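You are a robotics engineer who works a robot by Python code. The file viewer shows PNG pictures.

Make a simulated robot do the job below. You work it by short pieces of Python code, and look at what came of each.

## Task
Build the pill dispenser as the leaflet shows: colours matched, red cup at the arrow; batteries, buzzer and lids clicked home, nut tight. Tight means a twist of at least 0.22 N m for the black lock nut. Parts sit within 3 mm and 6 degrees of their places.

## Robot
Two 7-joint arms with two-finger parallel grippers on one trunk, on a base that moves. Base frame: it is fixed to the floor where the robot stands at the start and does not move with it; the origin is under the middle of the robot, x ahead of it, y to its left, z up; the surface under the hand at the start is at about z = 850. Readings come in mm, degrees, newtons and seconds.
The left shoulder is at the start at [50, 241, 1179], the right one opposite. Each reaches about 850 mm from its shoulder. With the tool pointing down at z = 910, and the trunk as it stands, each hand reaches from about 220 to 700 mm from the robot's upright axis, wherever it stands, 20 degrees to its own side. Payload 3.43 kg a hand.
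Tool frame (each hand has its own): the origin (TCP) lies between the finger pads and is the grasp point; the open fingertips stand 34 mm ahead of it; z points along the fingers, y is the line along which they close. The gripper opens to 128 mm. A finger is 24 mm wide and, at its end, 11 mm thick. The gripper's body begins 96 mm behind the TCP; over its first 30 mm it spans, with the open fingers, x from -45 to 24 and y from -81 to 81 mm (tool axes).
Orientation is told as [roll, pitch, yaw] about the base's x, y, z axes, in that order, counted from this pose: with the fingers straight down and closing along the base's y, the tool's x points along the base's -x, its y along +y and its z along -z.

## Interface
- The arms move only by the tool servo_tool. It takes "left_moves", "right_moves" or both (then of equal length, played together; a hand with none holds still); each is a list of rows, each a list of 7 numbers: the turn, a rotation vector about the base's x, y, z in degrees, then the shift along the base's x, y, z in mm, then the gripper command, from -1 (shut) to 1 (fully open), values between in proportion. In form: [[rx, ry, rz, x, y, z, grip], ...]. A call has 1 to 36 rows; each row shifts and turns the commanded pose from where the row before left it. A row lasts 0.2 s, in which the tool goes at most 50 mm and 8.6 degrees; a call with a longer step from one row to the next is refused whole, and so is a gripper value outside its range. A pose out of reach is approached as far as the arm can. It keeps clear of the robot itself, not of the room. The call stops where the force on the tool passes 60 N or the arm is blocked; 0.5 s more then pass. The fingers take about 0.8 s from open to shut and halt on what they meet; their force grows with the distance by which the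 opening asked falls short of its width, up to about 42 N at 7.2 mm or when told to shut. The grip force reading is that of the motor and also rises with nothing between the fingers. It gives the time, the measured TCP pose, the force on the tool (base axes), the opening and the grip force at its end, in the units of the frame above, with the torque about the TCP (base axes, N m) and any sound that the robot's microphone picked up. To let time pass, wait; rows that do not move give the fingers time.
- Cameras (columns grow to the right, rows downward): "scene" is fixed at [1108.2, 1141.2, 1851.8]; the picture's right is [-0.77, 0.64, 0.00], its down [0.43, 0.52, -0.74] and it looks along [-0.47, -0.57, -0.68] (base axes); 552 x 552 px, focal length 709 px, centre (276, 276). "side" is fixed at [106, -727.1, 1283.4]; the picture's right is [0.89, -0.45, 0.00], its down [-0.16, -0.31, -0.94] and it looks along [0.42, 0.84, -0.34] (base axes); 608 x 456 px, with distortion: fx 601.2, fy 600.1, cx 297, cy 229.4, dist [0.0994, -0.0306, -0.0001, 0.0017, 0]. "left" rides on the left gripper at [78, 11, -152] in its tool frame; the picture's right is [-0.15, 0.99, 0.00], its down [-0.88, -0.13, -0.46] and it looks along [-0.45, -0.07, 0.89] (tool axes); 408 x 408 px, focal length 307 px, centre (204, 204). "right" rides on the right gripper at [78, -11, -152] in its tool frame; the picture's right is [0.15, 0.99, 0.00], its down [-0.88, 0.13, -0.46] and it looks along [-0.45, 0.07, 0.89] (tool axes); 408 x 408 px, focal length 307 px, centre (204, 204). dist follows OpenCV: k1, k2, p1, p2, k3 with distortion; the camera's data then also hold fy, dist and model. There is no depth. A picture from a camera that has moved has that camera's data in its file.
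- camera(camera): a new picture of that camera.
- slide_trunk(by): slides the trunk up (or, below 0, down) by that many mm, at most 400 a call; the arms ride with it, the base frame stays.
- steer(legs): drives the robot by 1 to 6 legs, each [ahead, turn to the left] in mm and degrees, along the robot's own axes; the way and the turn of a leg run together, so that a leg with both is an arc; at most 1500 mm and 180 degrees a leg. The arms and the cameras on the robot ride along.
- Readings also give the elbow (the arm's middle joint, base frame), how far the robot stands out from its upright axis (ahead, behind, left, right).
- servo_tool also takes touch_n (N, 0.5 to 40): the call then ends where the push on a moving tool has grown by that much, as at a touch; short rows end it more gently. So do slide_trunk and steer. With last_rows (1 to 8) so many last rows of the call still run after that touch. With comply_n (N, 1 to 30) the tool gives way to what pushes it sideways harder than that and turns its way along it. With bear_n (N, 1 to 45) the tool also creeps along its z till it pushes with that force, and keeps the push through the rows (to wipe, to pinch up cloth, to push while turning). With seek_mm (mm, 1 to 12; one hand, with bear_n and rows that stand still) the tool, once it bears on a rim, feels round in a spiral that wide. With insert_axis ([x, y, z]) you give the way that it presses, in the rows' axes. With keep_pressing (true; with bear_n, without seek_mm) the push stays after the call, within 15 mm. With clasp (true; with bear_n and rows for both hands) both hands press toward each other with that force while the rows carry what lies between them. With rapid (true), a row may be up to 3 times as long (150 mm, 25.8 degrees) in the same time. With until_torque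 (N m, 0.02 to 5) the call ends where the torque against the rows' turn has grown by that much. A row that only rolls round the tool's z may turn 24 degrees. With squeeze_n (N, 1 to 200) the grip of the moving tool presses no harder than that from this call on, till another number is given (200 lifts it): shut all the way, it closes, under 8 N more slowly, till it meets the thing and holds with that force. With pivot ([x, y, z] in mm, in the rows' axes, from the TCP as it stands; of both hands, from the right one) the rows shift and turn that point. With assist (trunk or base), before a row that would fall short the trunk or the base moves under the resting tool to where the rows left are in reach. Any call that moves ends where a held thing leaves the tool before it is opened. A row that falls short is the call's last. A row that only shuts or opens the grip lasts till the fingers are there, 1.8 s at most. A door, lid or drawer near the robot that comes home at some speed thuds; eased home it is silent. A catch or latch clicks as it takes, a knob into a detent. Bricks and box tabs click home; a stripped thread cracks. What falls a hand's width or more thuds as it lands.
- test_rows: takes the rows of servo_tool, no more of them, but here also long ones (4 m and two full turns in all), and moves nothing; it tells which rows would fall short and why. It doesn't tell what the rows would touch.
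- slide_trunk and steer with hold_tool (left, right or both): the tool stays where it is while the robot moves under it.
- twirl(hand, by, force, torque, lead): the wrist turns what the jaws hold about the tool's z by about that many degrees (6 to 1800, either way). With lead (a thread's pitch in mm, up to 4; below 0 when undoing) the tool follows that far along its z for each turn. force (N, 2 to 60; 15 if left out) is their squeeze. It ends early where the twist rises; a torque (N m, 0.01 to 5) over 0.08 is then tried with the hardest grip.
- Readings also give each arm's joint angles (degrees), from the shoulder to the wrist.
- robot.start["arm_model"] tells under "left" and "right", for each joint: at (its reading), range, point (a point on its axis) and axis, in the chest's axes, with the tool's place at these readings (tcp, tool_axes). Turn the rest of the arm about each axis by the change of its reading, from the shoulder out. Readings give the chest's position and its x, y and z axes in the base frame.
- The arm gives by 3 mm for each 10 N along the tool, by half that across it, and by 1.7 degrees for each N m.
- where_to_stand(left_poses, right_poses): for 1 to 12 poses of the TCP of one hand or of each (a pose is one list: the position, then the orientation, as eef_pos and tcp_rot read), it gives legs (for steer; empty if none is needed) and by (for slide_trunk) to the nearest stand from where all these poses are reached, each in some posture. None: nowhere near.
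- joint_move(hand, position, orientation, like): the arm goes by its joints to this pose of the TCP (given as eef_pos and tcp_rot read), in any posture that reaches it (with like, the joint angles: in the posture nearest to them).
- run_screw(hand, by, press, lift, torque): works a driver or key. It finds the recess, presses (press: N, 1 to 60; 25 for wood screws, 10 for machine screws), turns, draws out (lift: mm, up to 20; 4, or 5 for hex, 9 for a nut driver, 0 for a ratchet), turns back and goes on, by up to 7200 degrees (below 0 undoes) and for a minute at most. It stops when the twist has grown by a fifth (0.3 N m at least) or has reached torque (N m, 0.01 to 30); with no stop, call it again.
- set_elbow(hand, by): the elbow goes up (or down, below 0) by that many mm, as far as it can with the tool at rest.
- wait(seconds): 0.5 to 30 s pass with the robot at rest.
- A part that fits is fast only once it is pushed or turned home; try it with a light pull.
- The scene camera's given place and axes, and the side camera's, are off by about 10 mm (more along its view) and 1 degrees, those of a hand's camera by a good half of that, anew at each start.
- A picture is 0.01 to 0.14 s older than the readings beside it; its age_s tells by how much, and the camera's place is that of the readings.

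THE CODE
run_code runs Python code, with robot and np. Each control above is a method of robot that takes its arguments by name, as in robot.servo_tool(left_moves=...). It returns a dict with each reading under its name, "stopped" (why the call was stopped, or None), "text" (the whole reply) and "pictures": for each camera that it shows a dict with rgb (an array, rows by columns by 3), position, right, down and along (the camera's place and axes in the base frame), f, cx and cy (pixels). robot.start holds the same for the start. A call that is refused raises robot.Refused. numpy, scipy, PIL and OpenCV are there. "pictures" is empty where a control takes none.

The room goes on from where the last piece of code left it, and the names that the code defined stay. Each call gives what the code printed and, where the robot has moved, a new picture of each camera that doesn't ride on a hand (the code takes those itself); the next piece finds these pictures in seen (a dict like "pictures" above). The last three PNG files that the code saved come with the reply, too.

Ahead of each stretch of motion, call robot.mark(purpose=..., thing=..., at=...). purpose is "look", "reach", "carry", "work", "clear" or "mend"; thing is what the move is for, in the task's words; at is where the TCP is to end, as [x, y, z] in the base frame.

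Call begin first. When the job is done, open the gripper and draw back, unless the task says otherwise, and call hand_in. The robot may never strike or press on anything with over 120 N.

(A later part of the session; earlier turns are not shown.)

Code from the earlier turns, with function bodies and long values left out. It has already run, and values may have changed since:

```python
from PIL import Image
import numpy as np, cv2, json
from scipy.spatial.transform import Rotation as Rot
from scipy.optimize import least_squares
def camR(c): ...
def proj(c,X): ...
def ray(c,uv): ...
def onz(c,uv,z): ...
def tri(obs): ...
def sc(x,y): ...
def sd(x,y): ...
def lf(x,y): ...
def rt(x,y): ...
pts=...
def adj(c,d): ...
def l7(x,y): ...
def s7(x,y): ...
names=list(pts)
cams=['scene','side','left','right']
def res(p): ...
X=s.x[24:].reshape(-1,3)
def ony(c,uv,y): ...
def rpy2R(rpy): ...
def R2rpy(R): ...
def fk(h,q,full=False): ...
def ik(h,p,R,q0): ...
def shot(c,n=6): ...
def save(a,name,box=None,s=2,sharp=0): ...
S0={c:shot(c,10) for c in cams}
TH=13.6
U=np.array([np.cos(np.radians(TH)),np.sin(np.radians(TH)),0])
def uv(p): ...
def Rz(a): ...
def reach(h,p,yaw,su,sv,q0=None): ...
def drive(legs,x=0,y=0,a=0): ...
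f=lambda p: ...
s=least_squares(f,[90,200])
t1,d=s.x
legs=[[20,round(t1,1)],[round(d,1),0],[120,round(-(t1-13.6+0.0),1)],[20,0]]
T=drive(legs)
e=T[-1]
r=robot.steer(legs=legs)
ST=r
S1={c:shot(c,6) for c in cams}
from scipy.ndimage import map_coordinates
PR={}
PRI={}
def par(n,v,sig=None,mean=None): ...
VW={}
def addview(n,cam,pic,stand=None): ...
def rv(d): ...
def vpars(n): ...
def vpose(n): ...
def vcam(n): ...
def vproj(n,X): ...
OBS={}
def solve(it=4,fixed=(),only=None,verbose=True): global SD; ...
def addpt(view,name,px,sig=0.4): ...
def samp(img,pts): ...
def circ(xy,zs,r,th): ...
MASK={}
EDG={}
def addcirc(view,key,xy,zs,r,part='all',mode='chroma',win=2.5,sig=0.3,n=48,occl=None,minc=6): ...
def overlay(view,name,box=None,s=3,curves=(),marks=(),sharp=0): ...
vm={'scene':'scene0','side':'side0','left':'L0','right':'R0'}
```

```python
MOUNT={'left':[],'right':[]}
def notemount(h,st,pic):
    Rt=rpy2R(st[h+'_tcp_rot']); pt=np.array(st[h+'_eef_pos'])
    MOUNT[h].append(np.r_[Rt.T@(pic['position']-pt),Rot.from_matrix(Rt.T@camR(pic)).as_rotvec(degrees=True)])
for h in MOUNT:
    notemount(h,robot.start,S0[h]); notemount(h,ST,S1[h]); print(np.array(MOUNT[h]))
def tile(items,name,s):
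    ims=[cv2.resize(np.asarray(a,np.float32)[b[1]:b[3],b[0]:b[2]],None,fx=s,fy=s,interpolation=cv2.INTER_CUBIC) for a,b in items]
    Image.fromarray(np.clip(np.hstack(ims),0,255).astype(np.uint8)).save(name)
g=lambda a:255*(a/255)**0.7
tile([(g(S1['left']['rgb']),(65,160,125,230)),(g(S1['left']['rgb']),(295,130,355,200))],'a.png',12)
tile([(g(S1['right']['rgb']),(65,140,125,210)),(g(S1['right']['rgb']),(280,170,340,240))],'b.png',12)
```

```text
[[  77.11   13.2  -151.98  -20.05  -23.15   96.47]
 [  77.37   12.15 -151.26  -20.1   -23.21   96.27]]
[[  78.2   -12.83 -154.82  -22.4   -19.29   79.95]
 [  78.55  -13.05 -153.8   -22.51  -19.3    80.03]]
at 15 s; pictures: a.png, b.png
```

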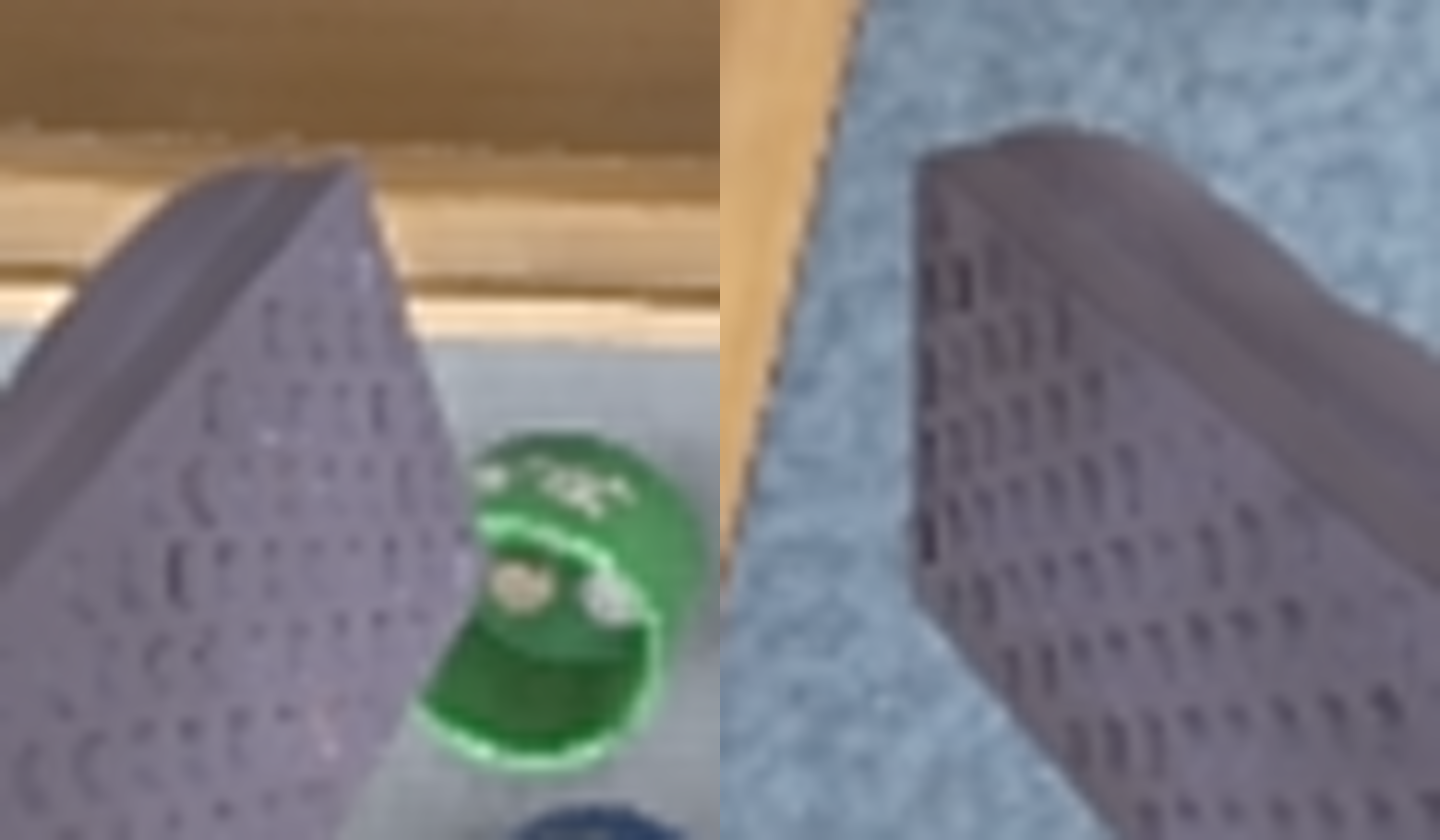

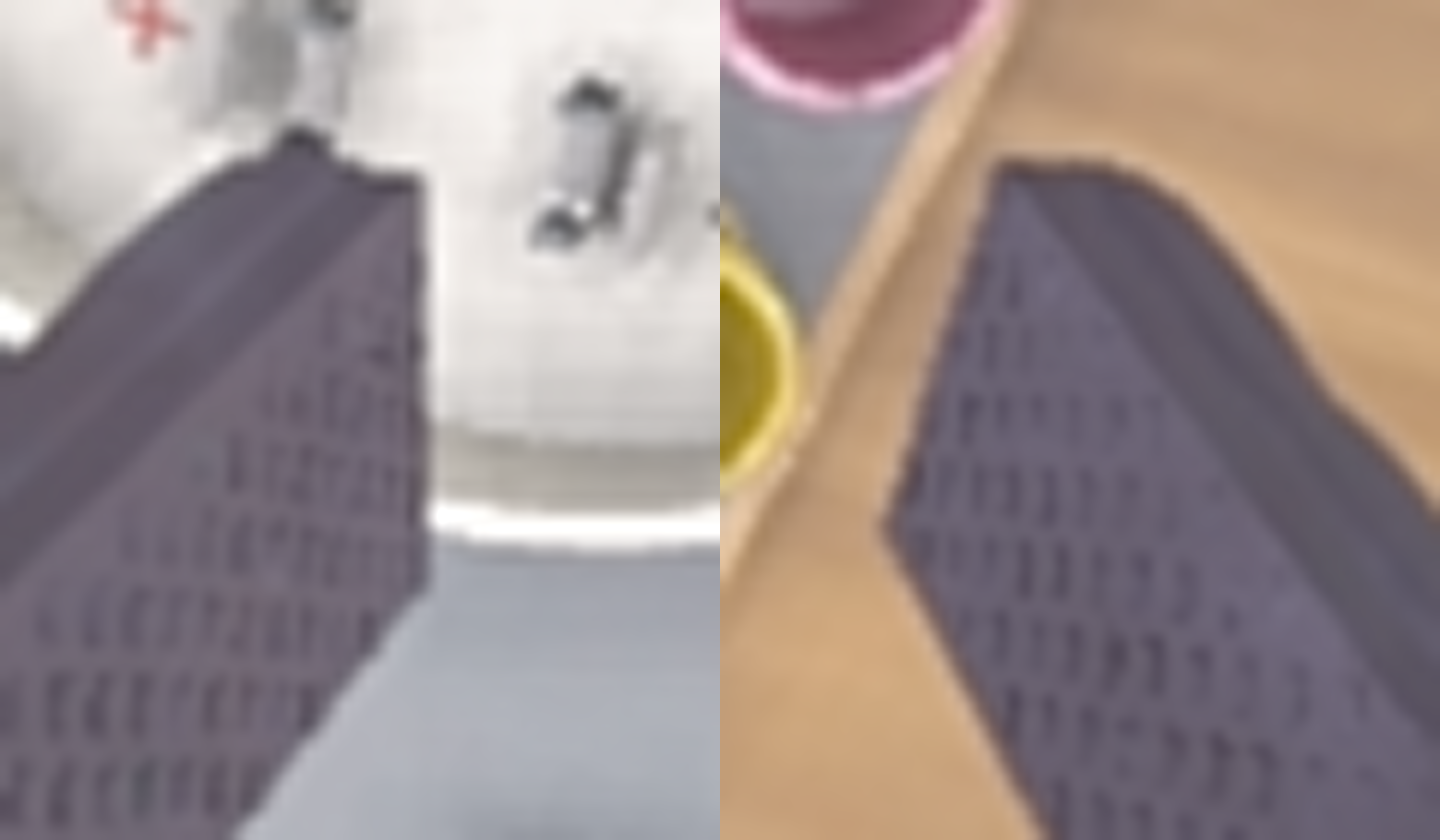

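```python
MP={'left':np.array([78,11,-152.]),'right':np.array([78,-11,-152.])}
def MR(h): return Rot.from_rotvec(np.mean(MOUNT[h],0)[3:],degrees=True).as_matrix()
for h in MP: par('tip_'+h,np.zeros(3),1.5)
par('hw',11.5,0.7)
def toolpose_pic(h,pic):
    Rt=camR(pic)@MR(h).T; return Rt, np.array(pic['position'])-Rt@MP[h]+Rt@PR['tip_'+h]
def toolpose(view): return toolpose_pic(VW[view]['cam'],VW[view]['pic'])
def addfinger(view,sx,sy,w,px,sig=0.3):
    h=VW[view]['cam']; px=np.array(px,float); c=VW[view]['pic']
    def f():
        Xt=np.array([sx*PR['hw'][0],sy*w/2,34])+PR['tip_'+h]-MP[h]; d=PR['cam_'+h]
        q=(MR(h).T@Xt-d[3:])@rv(d[:3]); return (np.array([c['cx'],c['cy']])+c['f']*q[:2]/q[2]-px)/sig
    OBS[(view,'fing',sx,sy)]=(['cam_'+h,'tip_'+h,'hw'],f,1.0)
addfinger('L1',1,-1,128,(65+358/12,160+157/12)); addfinger('L1',-1,-1,128,(65+482/12,160+578/12))
addfinger('L1',1,1,128,(295+197/12,130+158/12)); addfinger('L1',-1,1,128,(295+195/12,130+600/12))
addfinger('R1',1,-1,128,(65+422/12,140+176/12)); addfinger('R1',-1,-1,128,(65+432/12,140+590/12))
addfinger('R1',1,1,128,(280+277/12,170+160/12)); addfinger('R1',-1,1,128,(280+163/12,170+532/12))
def mkmask(view,w,extra=()):
    h=VW[view]['cam']; d=PR['cam_'+h]; m=np.zeros((408,408),np.uint8)
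    def pj(Xt):
        q=((Xt+PR['tip_'+h]-MP[h])@MR(h)-d[3:])@rv(d[:3]); return 204+307.4*q[:,:2]/q[:,2:]
    for sy in(-1,1):
        for z0,z1,t in[(34,-5,12),(-5,-96,20)]:
            B=np.array([[x,sy*(w/2+y),z] for x in(-13,13) for y in(0,t) for z in(z0,z1)],float)
            cv2.fillConvexPoly(m,cv2.convexHull(pj(B).astype(np.int32)),1)
    for B in extra: cv2.fillConvexPoly(m,cv2.convexHull(pj(B).astype(np.int32)),1)
    poly=[(0,338),(408,291),(408,408),(0,408)] if h=='left' else [(0,292),(408,336),(408,408),(0,408)]
    cv2.fillConvexPoly(m,np.array(poly,np.int32),1)
    MASK[view]=cv2.dilate(m,np.ones((7,7),np.uint8))
solve(4)
for v in['L0','R0','L1','R1']: mkmask(v,128)
MASK['side0']=np.zeros((456,608),np.uint8); cv2.fillConvexPoly(MASK['side0'],np.array([(362,115),(292,295),(608,456),(608,115)],np.int32),1)
COL=['r','o','y','g','b','p','pk']
par('z_mat',PR['p_lid_y'][2]-12,10); par('h_lid',12,3); par('r_lid',20,3); par('h_cup',30,5); par('r_cup',19,3)
zc=PR['p_cup_o'][2]
for k in COL: par('lid_'+k,PR['p_lid_'+k][:2],20)
for k,px in dict(g=(685,289),p=(810,335),o=(931,379),b=(638,417),r=(757,458),pk=(872,497),y=(820,604)).items(): par('cup_'+k,onz(vcam('R1'),np.array(px)/3,zc)[0,:2],20)
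for k,px in dict(r=(493,748),o=(510,826),y=(591,866),g=(678,840),b=(714,767),p=(662,697),pk=(562,689)).items(): par('well_'+k,onz(vcam('R1'),np.array(px)/3,875)[0,:2],20)
par('h_well',14,4); par('r_well',23,3); par('h_plate',4,2); par('r_plate',96,6); par('car',PR['p_car_top'][:2],20); par('h_hub',44,5); par('r_hub',21,3)
par('base',PR['p_post'][:2],20); par('h_base',40,8); par('r_rim',104,8)
B=onz(vcam('R1'),np.array([(90,280),(541,340),(280,96),(350,548)])/3,PR['z_mat'][0]+40); print(np.linalg.norm(B[:,:2]-PR['base'],axis=1))
tt=np.linspace(0,2*np.pi,73)
Z=lambda *a:[('z_mat',1)]+[(k,1) for k in a]
def curves0():
    cs=[]
    for k in COL: cs+=[circ('lid_'+k,Z('h_lid'),'r_lid',tt),circ('cup_'+k,Z('h_cup'),'r_cup',tt),circ('cup_'+k,Z(),'r_cup',tt),circ('well_'+k,Z('h_well'),'r_well',tt)]
    return cs+[circ('car',Z('h_plate'),'r_plate',tt),circ('car',Z('h_hub'),'r_hub',tt),circ('base',Z('h_base'),'r_rim',tt)]
overlay('R1','a.png',None,3,curves0()); overlay('scene0','b.png',(50,200,480,520),3,curves0()); overlay('side0','c.png',(60,160,330,310),5,curves0())
for k in ['cam_left','cam_right','tip_left','tip_right','hw','z_mat']: print(k,PR[k],SD.get(k))
```

```text
rms 0.63 160
[103.01 105.32 103.72 100.49]
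cam_left [-0.14  0.42 -0.06 -0.42  1.82 13.72] [0.25 0.23 0.09 1.73 1.66 1.27]
cam_right [ 0.29 -0.37 -0.09  2.64 -2.7   4.44] [0.29 0.22 0.08 1.6  1.66 1.22]
tip_left [ 0.72  0.3  -2.28] [1.2  1.23 1.24]
tip_right [0.16 0.33 0.28] [1.2  1.22 1.22]
hw [11.57] [0.09]
z_mat [854.65] None
at 15 s; pictures: a.png, b.png, c.png
```

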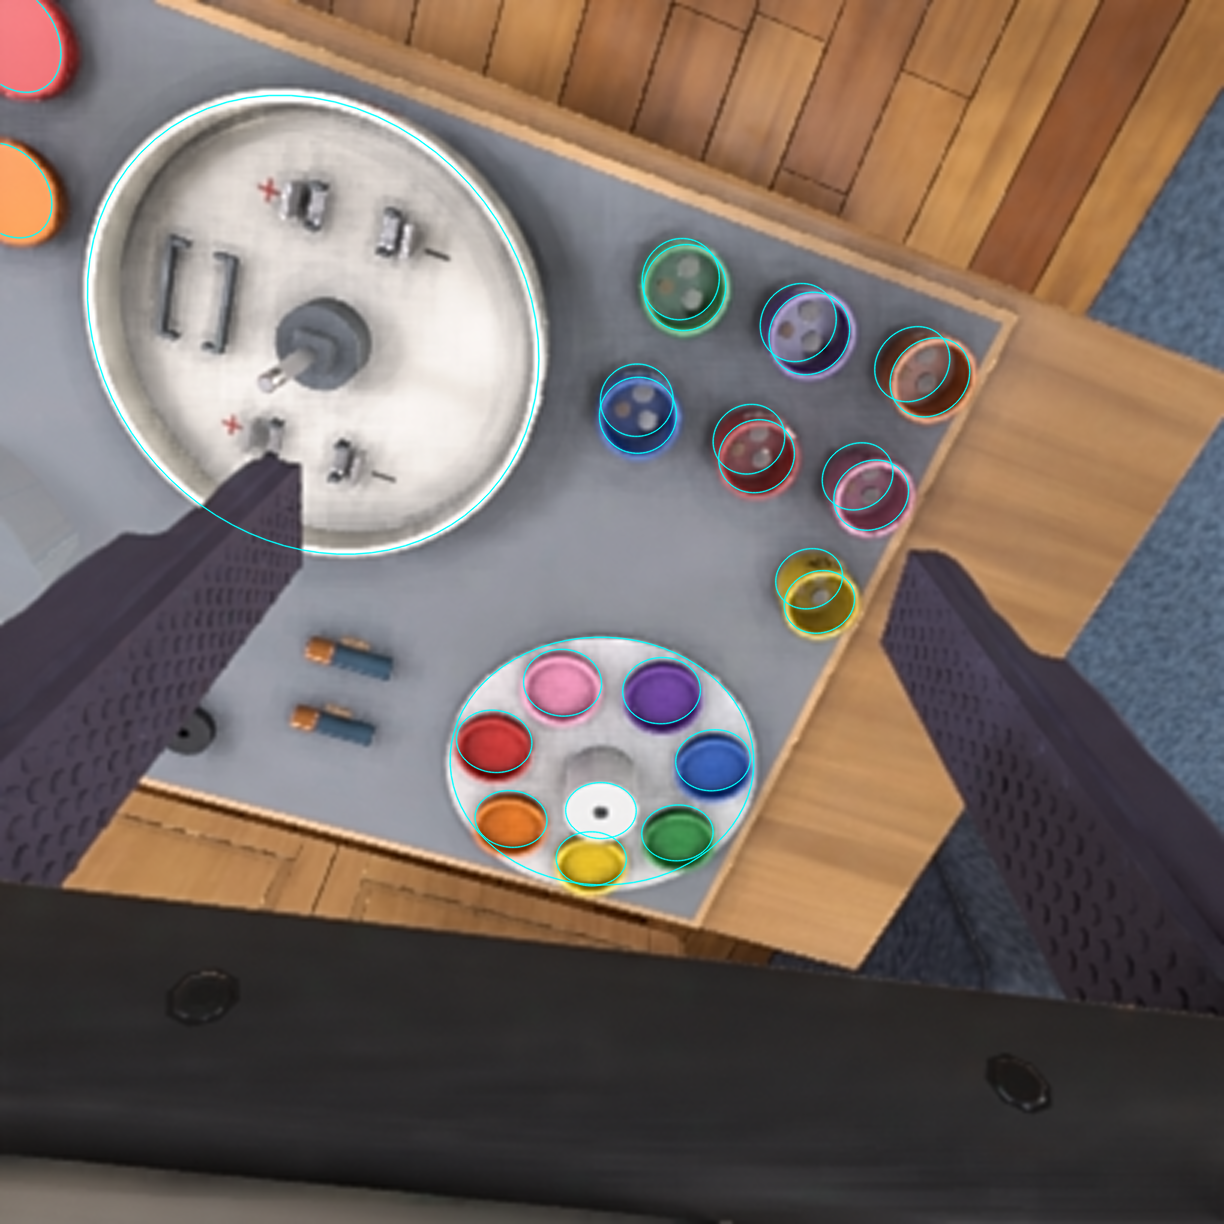

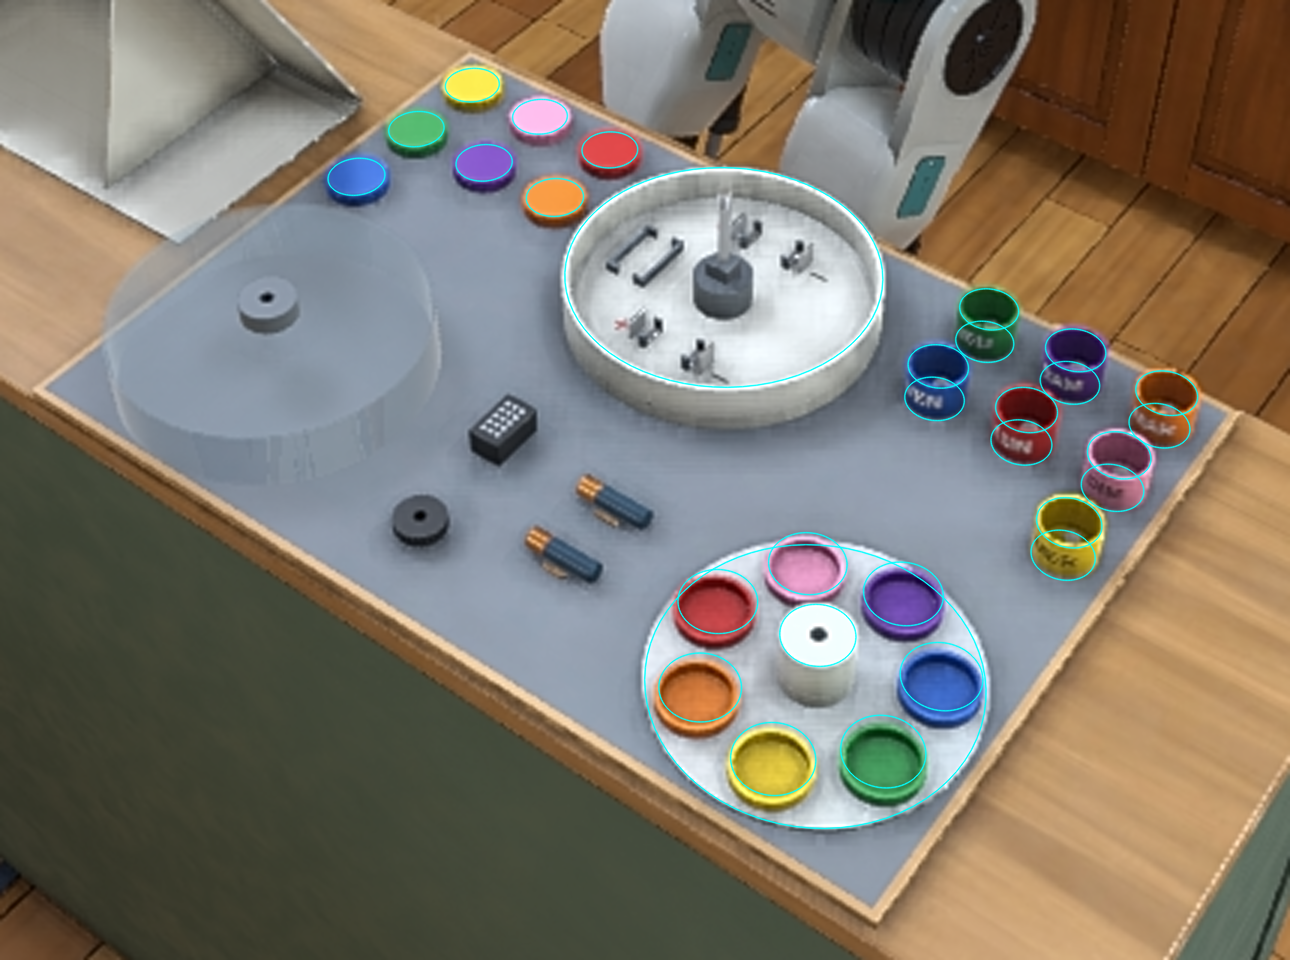

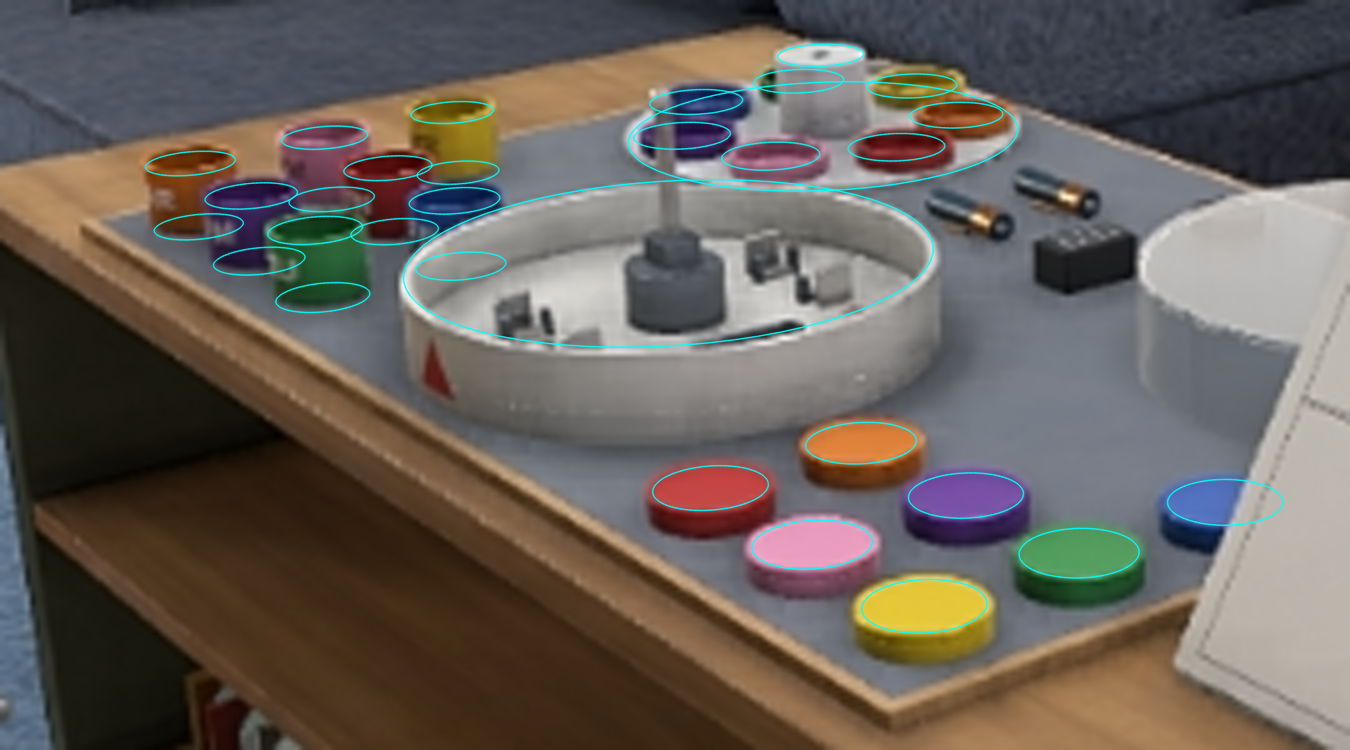

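```python
for c in cams: PRI['cam_'+c][1][5]*=2
PR['r_lid'][0]=21.5; PR['r_cup'][0]=19.8; PR['h_lid'][0]=10; PR['z_mat'][0]+=2; PR['h_cup'][0]=29; PR['h_base'][0]=36.5; PR['h_well'][0]=10; PR['h_hub'][0]=42; PR['r_well'][0]=23.5; PR['r_rim'][0]=104.5; PR['r_plate'][0]=97; PR['h_plate'][0]=3
for k,px in dict(r=(493,748),o=(510,826),y=(591,866),g=(678,840),b=(714,767),p=(662,697),pk=(562,689)).items(): PR['well_'+k][:]=onz(vcam('R1'),np.array(px)/3,PR['z_mat'][0]+10)[0,:2]
def zz(*a): return PR['z_mat'][0]+sum(PR[k][0] for k in a)
def cyls0():
    d={}
    for k in COL:
        d['lid_'+k]=(PR['lid_'+k],PR['r_lid'][0],zz(),zz('h_lid')); d['cup_'+k]=(PR['cup_'+k],PR['r_cup'][0],zz(),zz('h_cup')); d['well_'+k]=(PR['well_'+k],PR['r_well'][0],zz(),zz('h_well'))
    d['hub']=(PR['car'],21,zz(),zz('h_hub')); d['base']=(PR['base'],106,zz(),zz('h_base')); d['post']=(PR['base'],4,zz(),zz()+107)
    return d
def mkoccl(cy,skip,marg=2.5,both=True):
    def f(view,X):
        R,p=vpose(view); d=p-X; d/=np.linalg.norm(d,axis=1)[:,None]; t=np.arange(-100 if both else 0,260,3.); Q=X[:,None]+d[:,None]*t[None,:,None]; o=np.zeros(len(X),bool)
        for k,(c,r,z0,z1) in cy.items():
            if k in skip: continue
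            o|=((np.hypot(Q[...,0]-c[0],Q[...,1]-c[1])<r+marg)&(Q[...,2]>z0)&(Q[...,2]<z1+marg)&((t[None]>0)|(k not in('base','post','hub')))).any(1)
        return o
    return f
def edges0(v,win,objs=None):
    cy=cyls0()
    for k in COL:
        for o,hk,rk,bk in[('lid','h_lid','r_lid',()),('cup','h_cup','r_cup',()),('well','h_well','r_well',('h_plate',))]:
            n=o+'_'+k
            if objs is not None and n not in objs and o not in objs: continue
            oc=mkoccl(cy,[n])
            addcirc(v,n+'t',n,Z(hk),rk,'far',win=win,occl=oc); addcirc(v,n+'b',n,Z(*bk),rk,'near',win=win,occl=oc)
    if objs is None or 'base' in objs:
        addcirc(v,'rim','base',Z('h_base'),'r_rim','all','ridge',win=win+1,n=96,occl=mkoccl(cy,['base'],both=False),sig=0.25)
    if objs is None or 'car' in objs:
        addcirc(v,'plate','car',Z('h_plate'),'r_plate','far','bright',win=win,n=96,occl=mkoccl(cy,[]))
        addcirc(v,'hub','car',Z('h_hub'),'r_hub','all','bright',win=win,occl=mkoccl(cy,['hub']))
for win in(3,2,2):
    for v in VW: edges0(v,win)
    solve(3)
def show(*ks):
    for k in ks: print(k,PR[k],SD.get(k))
show('cam_left','cam_right','tip_left','tip_right','stand0','z_mat','h_lid','r_lid','h_cup','r_cup','h_well','r_well','h_plate','r_plate','h_hub','r_hub','h_base','r_rim','base','car','p_post','p_car_top')
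for k in COL: d=PR['well_'+k]-PR['car']; print(k,np.hypot(*d).round(2),np.degrees(np.arctan2(d[1],d[0])).round(2))
overlay('R1','a.png',None,3,curves0()); overlay('side0','c.png',(60,160,330,310),5,curves0())
```

```text
rms 1.2 3655
rms 1.16 3687
rms 1.16 3687
cam_left [-0.03  0.88  0.14 -2.84  2.28 14.89] [0.1  0.09 0.07 1.2  1.15 1.09]
cam_right [ 0.26 -0.2  -0.08  2.41 -3.51  5.64] [0.09 0.1  0.07 1.17 1.1  1.09]
tip_left [ 0.26 -0.3  -1.94] [1.04 1.09 1.09]
tip_right [0.36 0.73 1.48] [1.05 1.06 1.09]
stand0 [0.53 0.09 0.03] [0.86 1.39 0.07]
z_mat [858.23] [1.88]
h_lid [9.81] [0.21]
r_lid [21.59] [0.1]
h_cup [28.87] [0.33]
r_cup [20.14] [0.1]
h_well [11.56] [0.31]
r_well [23.25] [0.12]
h_plate [5.04] [0.3]
r_plate [96.52] [0.42]
h_hub [39.54] [0.38]
r_hub [22.28] [0.16]
h_base [34.02] [0.23]
r_rim [103.67] [0.36]
base [431.48 386.84] [1.4  1.14]
car [587.88 642.86] [1.85 1.27]
p_post [431.2  386.86 961.18] [1.47 1.19 1.81]
p_car_top [587.77 642.45 897.79] [1.95 1.42 1.97]
r 70.27 -76.55
o 70.1 -24.97
y 70.28 26.49
g 69.96 77.87
b 69.81 129.33
p 70.09 -179.05
pk 70.35 -128.0
at 15 s; pictures: a.png, c.png
```

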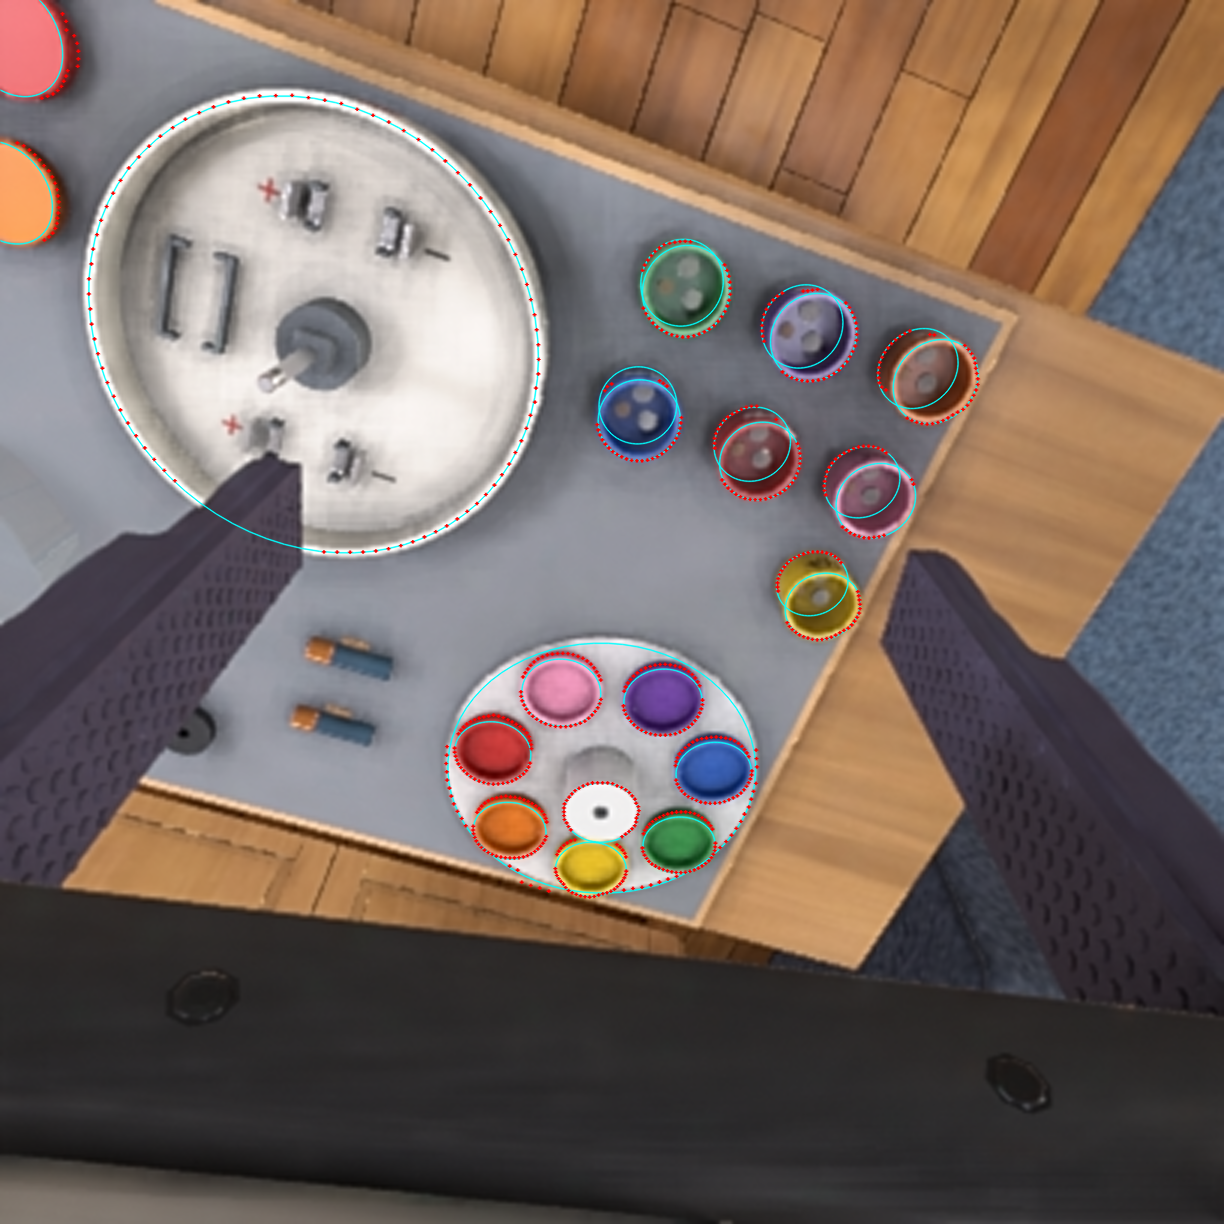

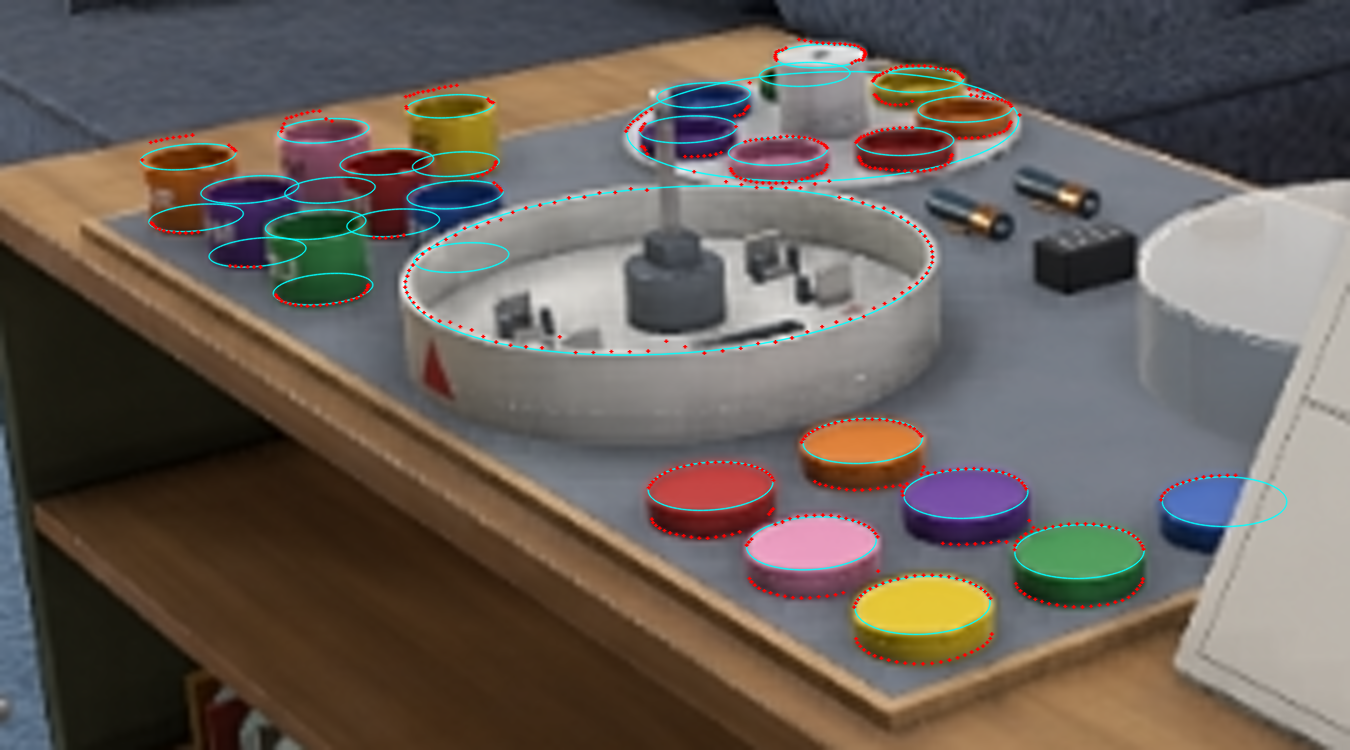

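```python
def ortho(view,c,z,hw_,hh=None,s=8,ang=TH,grid=10):
    # picture: up = +u (away), right = -v
    hh=hh or hw_; Uu=Rz(ang)[:,0]; Vv=Rz(ang)[:,1]
    a=(hh-(np.arange(int(2*hh*s))+0.5)/s); b=(hw_-(np.arange(int(2*hw_*s))+0.5)/s)
    X=np.array([c[0],c[1],z])+a[:,None,None]*Uu+b[None,:,None]*Vv
    px=(vproj(view,X.reshape(-1,3)).reshape(X.shape[:2]+(2,))-0.5).astype(np.float32)
    im=np.clip(cv2.remap(VW[view]['pic']['rgb'].astype(np.float32),px[...,0],px[...,1],cv2.INTER_CUBIC),0,255).astype(np.uint8)
    if grid:
        ov=im.copy()
        for k in range(-30,31):
            col=(255,0,0) if k==0 else (0,255,255)
            x=int((hw_-k*grid)*s); y=int((hh-k*grid)*s)
            cv2.line(ov,(x,0),(x,im.shape[0]),col,1); cv2.line(ov,(0,y),(im.shape[1],y),col,1)
        im=cv2.addWeighted(im,0.7,ov,0.3,0)
    return im
def sv(name,*ims): Image.fromarray(np.hstack(ims)).save(name)
show('p_plus1','p_plus2','p_minus1','p_buz','p_cover')
zf=PR['p_plus1'][2]+0.5
sv('a.png',ortho('R1',PR['base'],zf,80,s=8))
sv('b.png',ortho('L0',PR['base'],zf,80,s=5),ortho('scene0',PR['base'],zf,80,s=5))
b1=tri([(vcam('R1'),(349/3,658/3)),(vcam('scene0'),sc(614,501)),(vcam('side0'),sd(970,213)),(vcam('L1'),(212/3,938/3))]); b2=tri([(vcam('R1'),(333/3,725/3)),(vcam('scene0'),sc(564,553)),(vcam('side0'),sd(1056,192))]); print(b1,b2)
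sv('c.png',ortho('R1',(b1[0]+b2[0])/2,b1[0][2],40,50,s=9),ortho('scene0',(b1[0]+b2[0])/2,b1[0][2],40,50,s=9))
```

```text
p_plus1 [385.39 334.41 868.27] [1.41 1.28 2.14]
p_plus2 [497.9  362.4  869.32] [1.64 1.3  1.97]
p_minus1 [368.86 412.81 868.44] [1.37 1.19 2.13]
p_buz [612.22 384.12 876.57] [2.   1.46 1.99]
p_cover [682.04 232.97 914.45] [2.25 1.75 1.99]
(array([594.65, 471.93, 863.87]), [array([-0. ,  0.3]), array([ 0.1, -0.2]), array([-0.1,  0.4]), array([-0. ,  0.2])]) (array([642.78, 483.87, 863.88]), [array([-0. ,  0.2]), array([ 0.1, -0.2]), array([0. , 0.2])])
at 15 s; pictures: a.png, b.png, c.png
```

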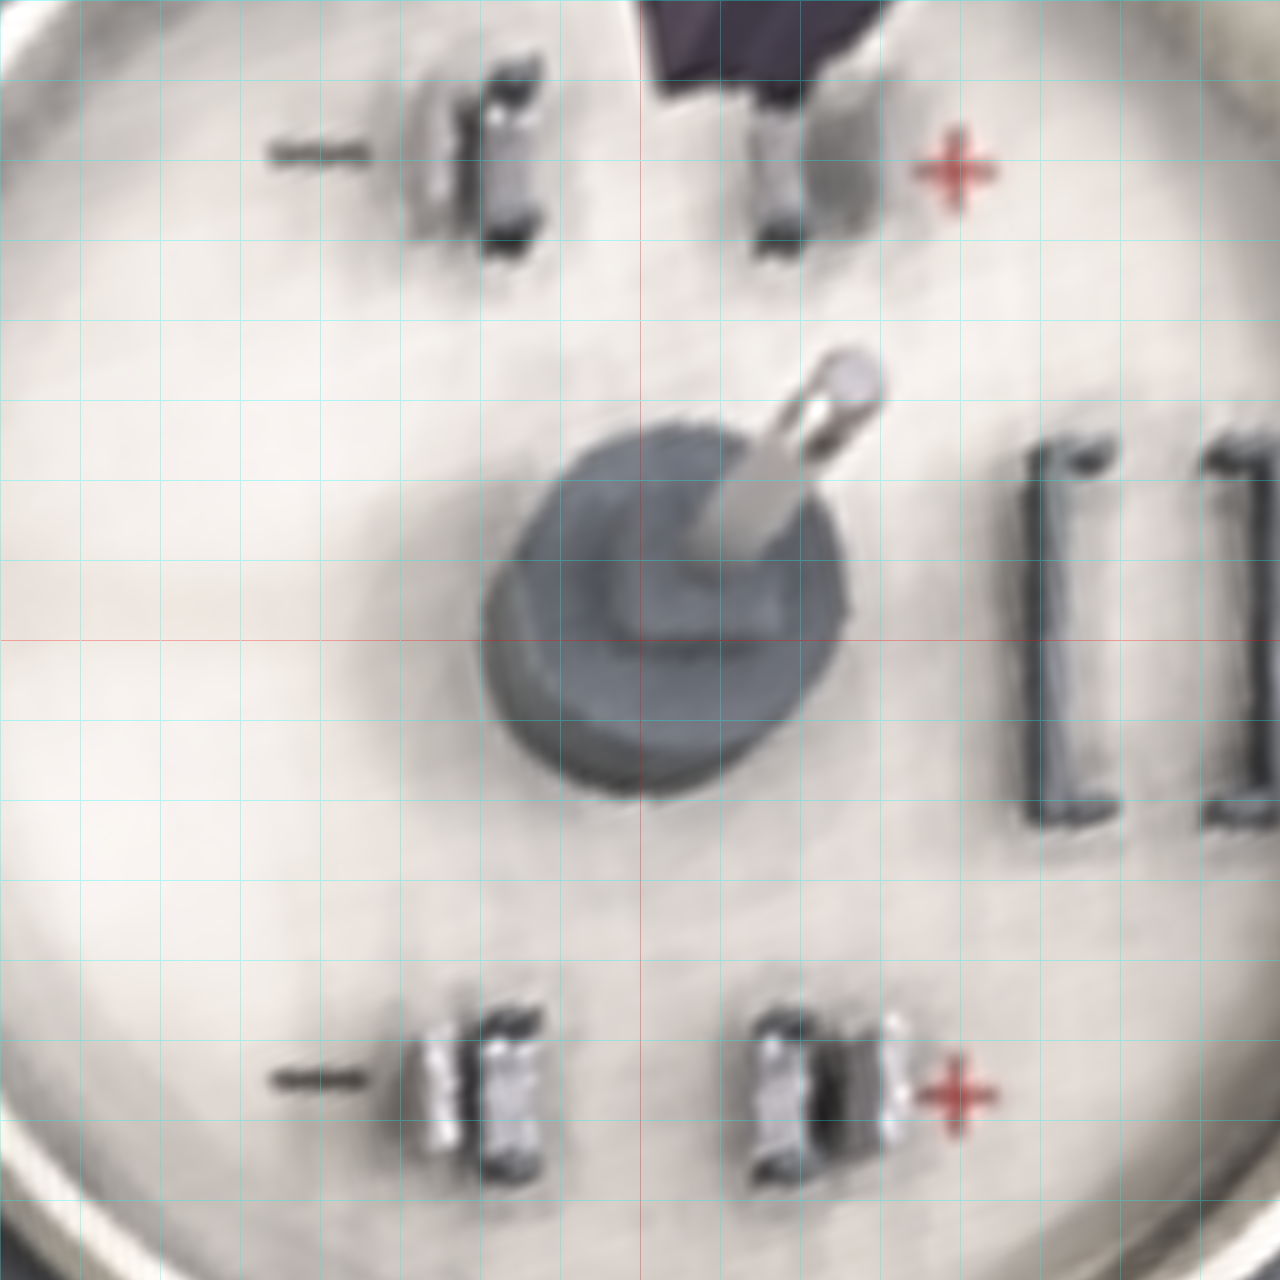

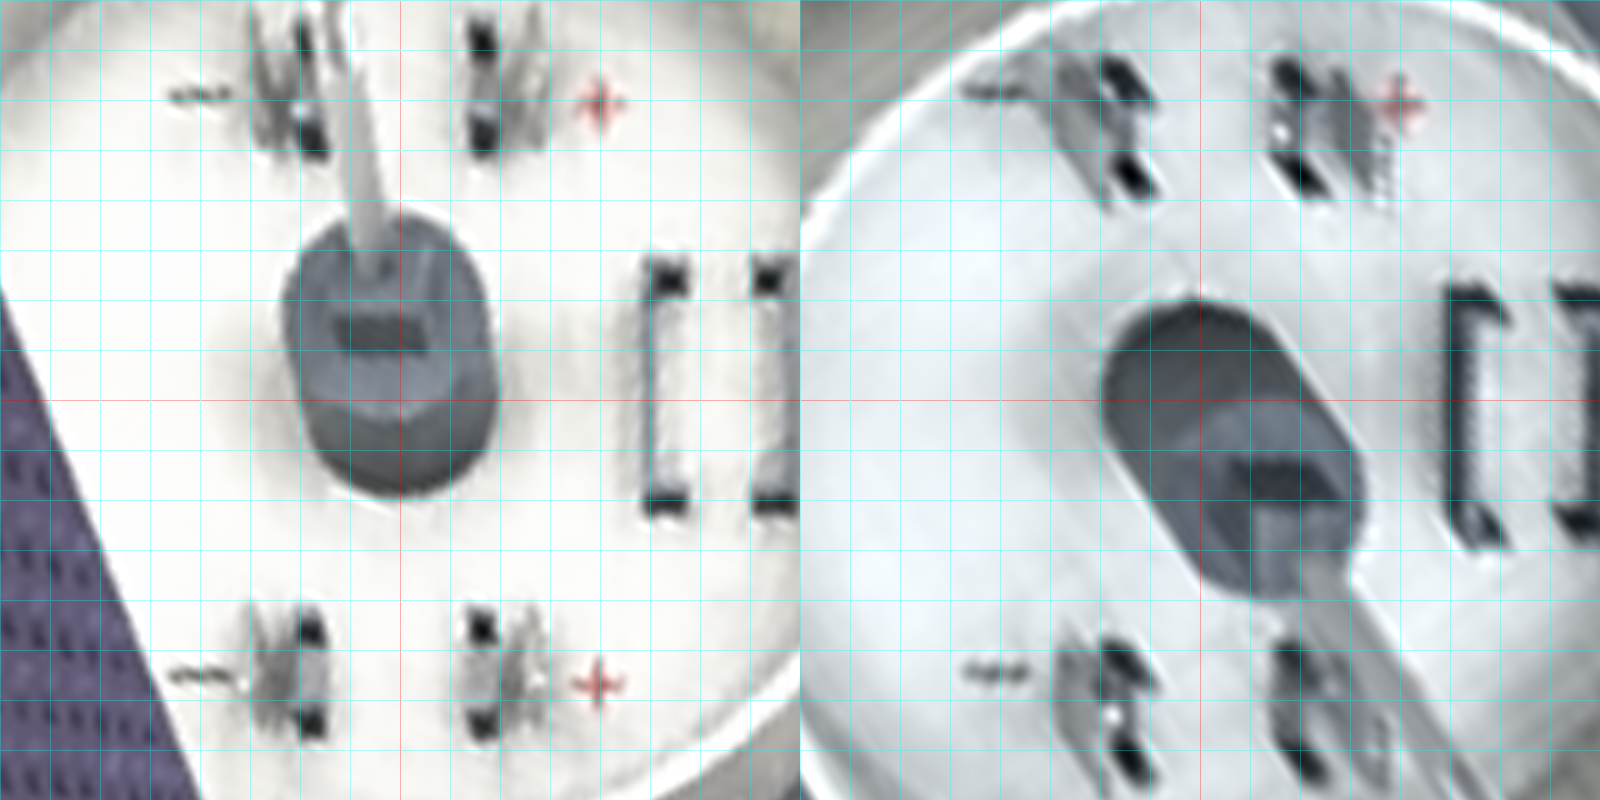

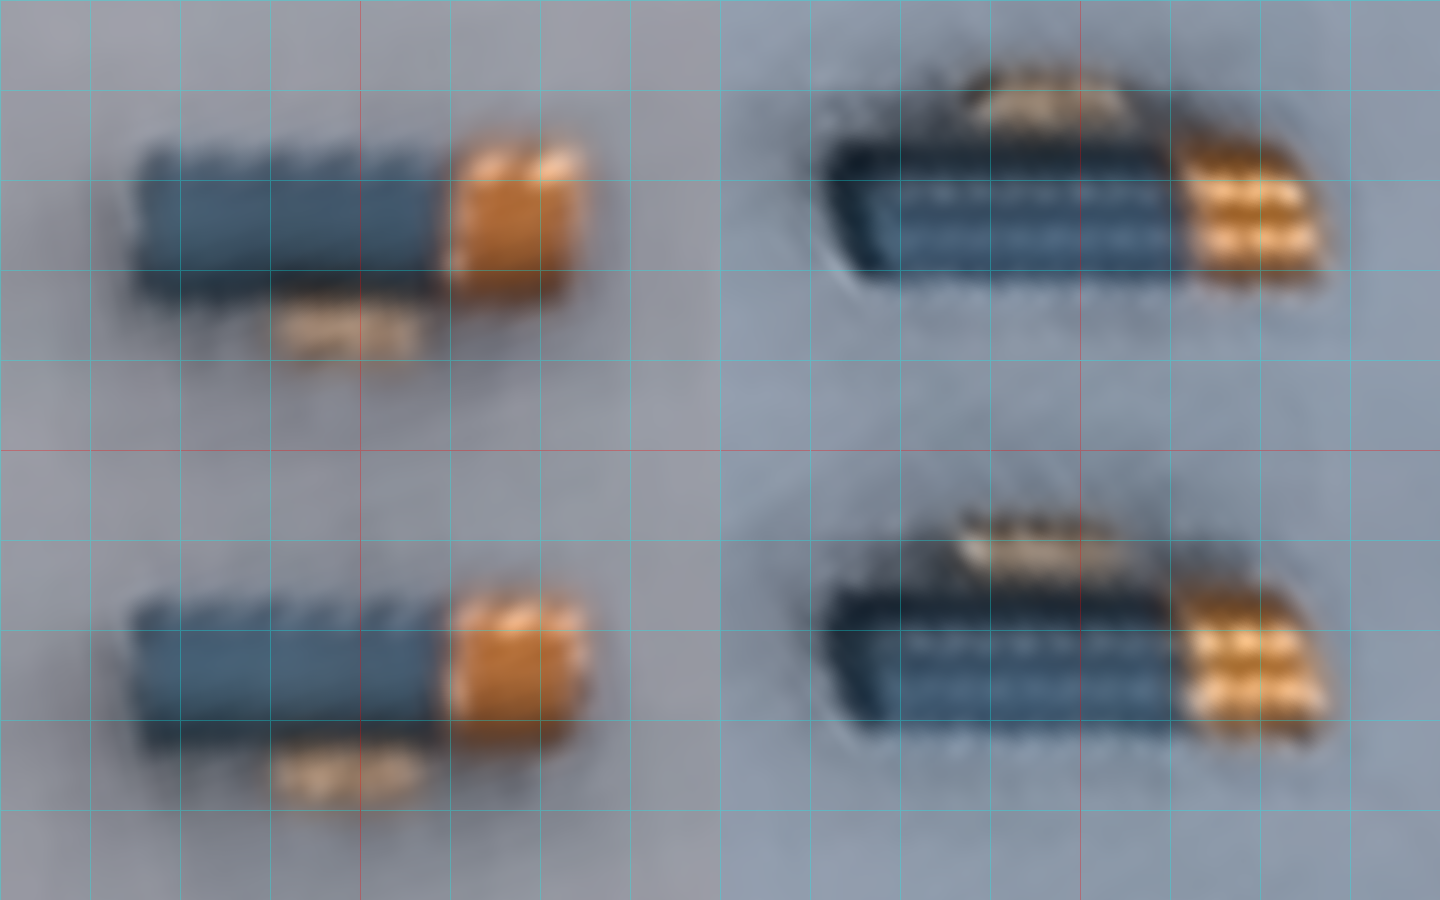

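```python
CUR={}; GW={'left':128.,'right':128.}; LOG=[]
def refresh(h,st=None):
    pic=robot.camera(camera=h)['pictures'][h]; R,p=toolpose_pic(h,pic); rpy=R2rpy(R)
    if h in CUR: rpy[2]+=360*round((CUR[h][5]-rpy[2])/360)
    CUR[h]=np.r_[p,rpy]
    if st is not None:
        Rt=rpy2R(st[h+'_tcp_rot']); pt=np.array(st[h+'_eef_pos']); LOG.append((h,pt,Rt,np.array(pic['position']),camR(pic)))
    return CUR[h]
def path(start,w0,wps,v=40,va=8,blend=45,nmin=2,n=None):
    # wps: (x,y,z,roll,pitch,yaw,width); rounded corners, eased start and end
    W=np.array([np.r_[start,w0]]+[list(w) for w in wps],float)
    seg=lambda a,b:max(np.linalg.norm(b[:3]-a[:3])/v,np.linalg.norm(b[3:6]-a[3:6])/va,abs(b[6]-a[6])/30,1e-6)
    Q=[W[0]]
    for i in range(1,len(W)-1):
        la=np.linalg.norm(W[i,:3]-W[i-1,:3])+1e-6; lb=np.linalg.norm(W[i+1,:3]-W[i,:3])+1e-6
        bl=blend[i-1] if np.ndim(blend) else blend
        a=W[i]+(W[i-1]-W[i])*min(0.5,bl/la); b=W[i]+(W[i+1]-W[i])*min(0.5,bl/lb)
        Q+=[(1-t)**2*a+2*t*(1-t)*W[i]+t*t*b for t in np.linspace(0,1,12)]
    Q=np.array(Q+[W[-1]]); s=np.r_[0,np.cumsum([seg(a,b) for a,b in zip(Q[:-1],Q[1:])])]
    def prof(N):
        k=np.arange(N); w=np.minimum(1,np.minimum((k+0.8)/2.2,(N-1-k+0.6)/2.6)); return w
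    N=nmin
    while prof(N).sum()<s[-1]*prof(N).max(): N+=1
    if n: N=n
    w=prof(N); t=np.r_[0,np.cumsum(w)]/w.sum()*s[-1]
    Pp=np.stack([np.interp(t,s,Q[:,j]) for j in range(7)],1); rows=[]
    for a,b in zip(Pp[:-1],Pp[1:]):
        d=Rot.from_matrix(rpy2R(b[3:6])@rpy2R(a[3:6]).T).as_rotvec(degrees=True)
        rows.append([float(x) for x in np.r_[d,b[:3]-a[:3],np.clip(b[6]/64-1,-1,1)]])
    return rows
def rep(r,h):
    print(h,'t',r['time_s'],'cam-tcp',CUR[h],'read',r[h+'_eef_pos'],r[h+'_tcp_rot'],'F',r[h+'_wrist_force'],'T',r[h+'_torque'],'w',r[h+'_grip_width'],r[h+'_finger_force'],'q',r[h+'_joint angles'])
    ex=[l for l in r['text'].split('\n') if not any(l.startswith(k) for k in('left_','right_','time_s','trunk travel','robot x','stands out','chest ','stops so far'))]
    if ex: print('  >>',' | '.join(ex))
def run(h,rows,**kw):
    global ST
    r=robot.servo_tool(**{h+'_moves':rows},**kw); ST=r; GW[h]=(rows[-1][6]+1)*64; refresh(h,r); rep(r,h); return r
def test(h,rows):
    t=robot.test_rows(**{h+'_moves':rows})['text']; return t
def go(h,wps,v=40,va=8,blend=45,dry=False,**kw):
    rows=path(CUR[h],GW[h],wps,v,va,blend)
    if dry: print(len(rows),test(h,rows)); return rows
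    return run(h,rows,**kw)
def look(h,name,n=4,w=None,extra=()):
    addview(name,h,shot(h,n)); mkmask(name,ST[h+'_grip_width'] if w is None else w,extra)
for h in MP: print(refresh(h,ST))
TB=13.7
BAT=[b1[0],b2[0]]
go('right',[[*BAT[0][:2],960,0,0,TB-90,32]],dry=True)
print(go('right',[[*BAT[0][:2],960,0,0,TB-90,32],[*BAT[1][:2],895,0,0,TB-90,32],[*BAT[1][:2],1000,0,0,TB-90,32]],dry=True)[:3])
```

```text
[  97.07  619.61 1207.35   -0.13   -0.14   24.29]
[ 351.57  498.52 1185.88    0.04   -0.03   24.16]
15 every row is in reach
18 every row is in reach
[[-0.0015330512832898975, 0.00041554801241562215, -2.901186157635742, 7.019599118091321, -0.7679691429987656, -6.5229646962513925, 0.9566827768065804], [-0.0033623086464055663, 0.001215848769551639, -6.527668774974131, 15.794098015705515, -1.7279305717472653, -14.676670566565463, 0.8592190246213864], [-0.003890032466009207, 0.001993503265987867, -7.978261688120359, 19.303897574751147, -2.1119151432466197, -17.938152914691045, 0.7400966608394826]]
at 15 s; pictures: scene, side
```

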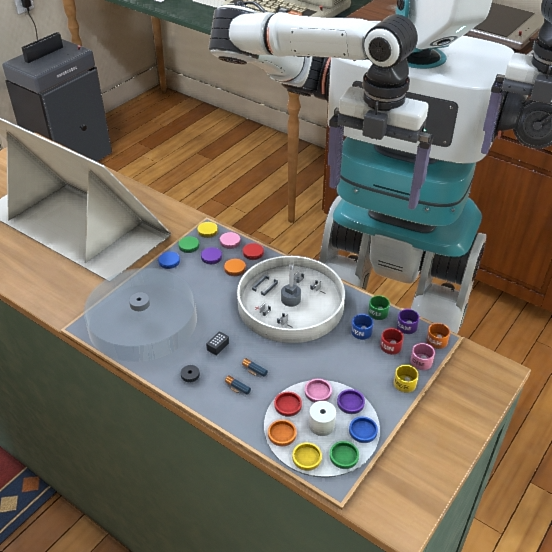

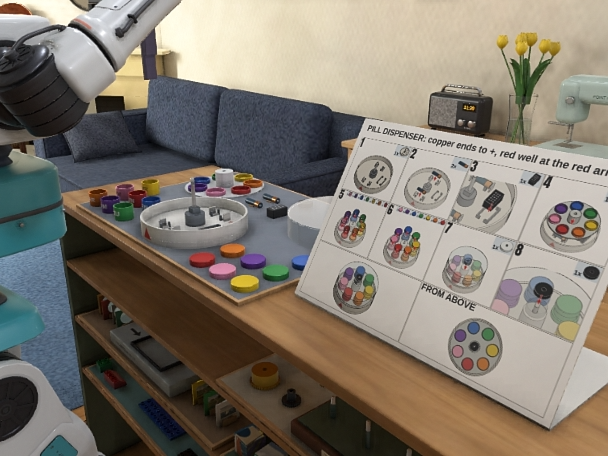

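```python
robot.mark(purpose='reach',thing='first battery',at=[float(BAT[0][0]),float(BAT[0][1]),896])
go('right',[[*BAT[0][:2],955,0,0,TB-90,36]])
look('right','R2')
overlay('R2','a.png',None,3,curves0())
print(toolpose('R2')[1], LOG[-1][2].T@(LOG[-1][3]-LOG[-1][1]))
```

```text
right t 18.5 cam-tcp [595.49 471.83 954.38   0.01   0.04 -76.13] read [595.4, 472.5, 954.9] [0.1, -0.1, -76.3] F [-0.9, -0.7, -0.5] T [0.03, -0.01, 0.0] w 35.3 0.1 q [102.1, 11.4, -112.2, 58.2, -69.4, 80.1, -36.9]
  >> right joints allow a turn about the tool's z of: [220.0, -130.0]
[595.49 471.83 954.38] [  76.57  -11.78 -153.15]
at 19 s; pictures: scene, side, a.png
```

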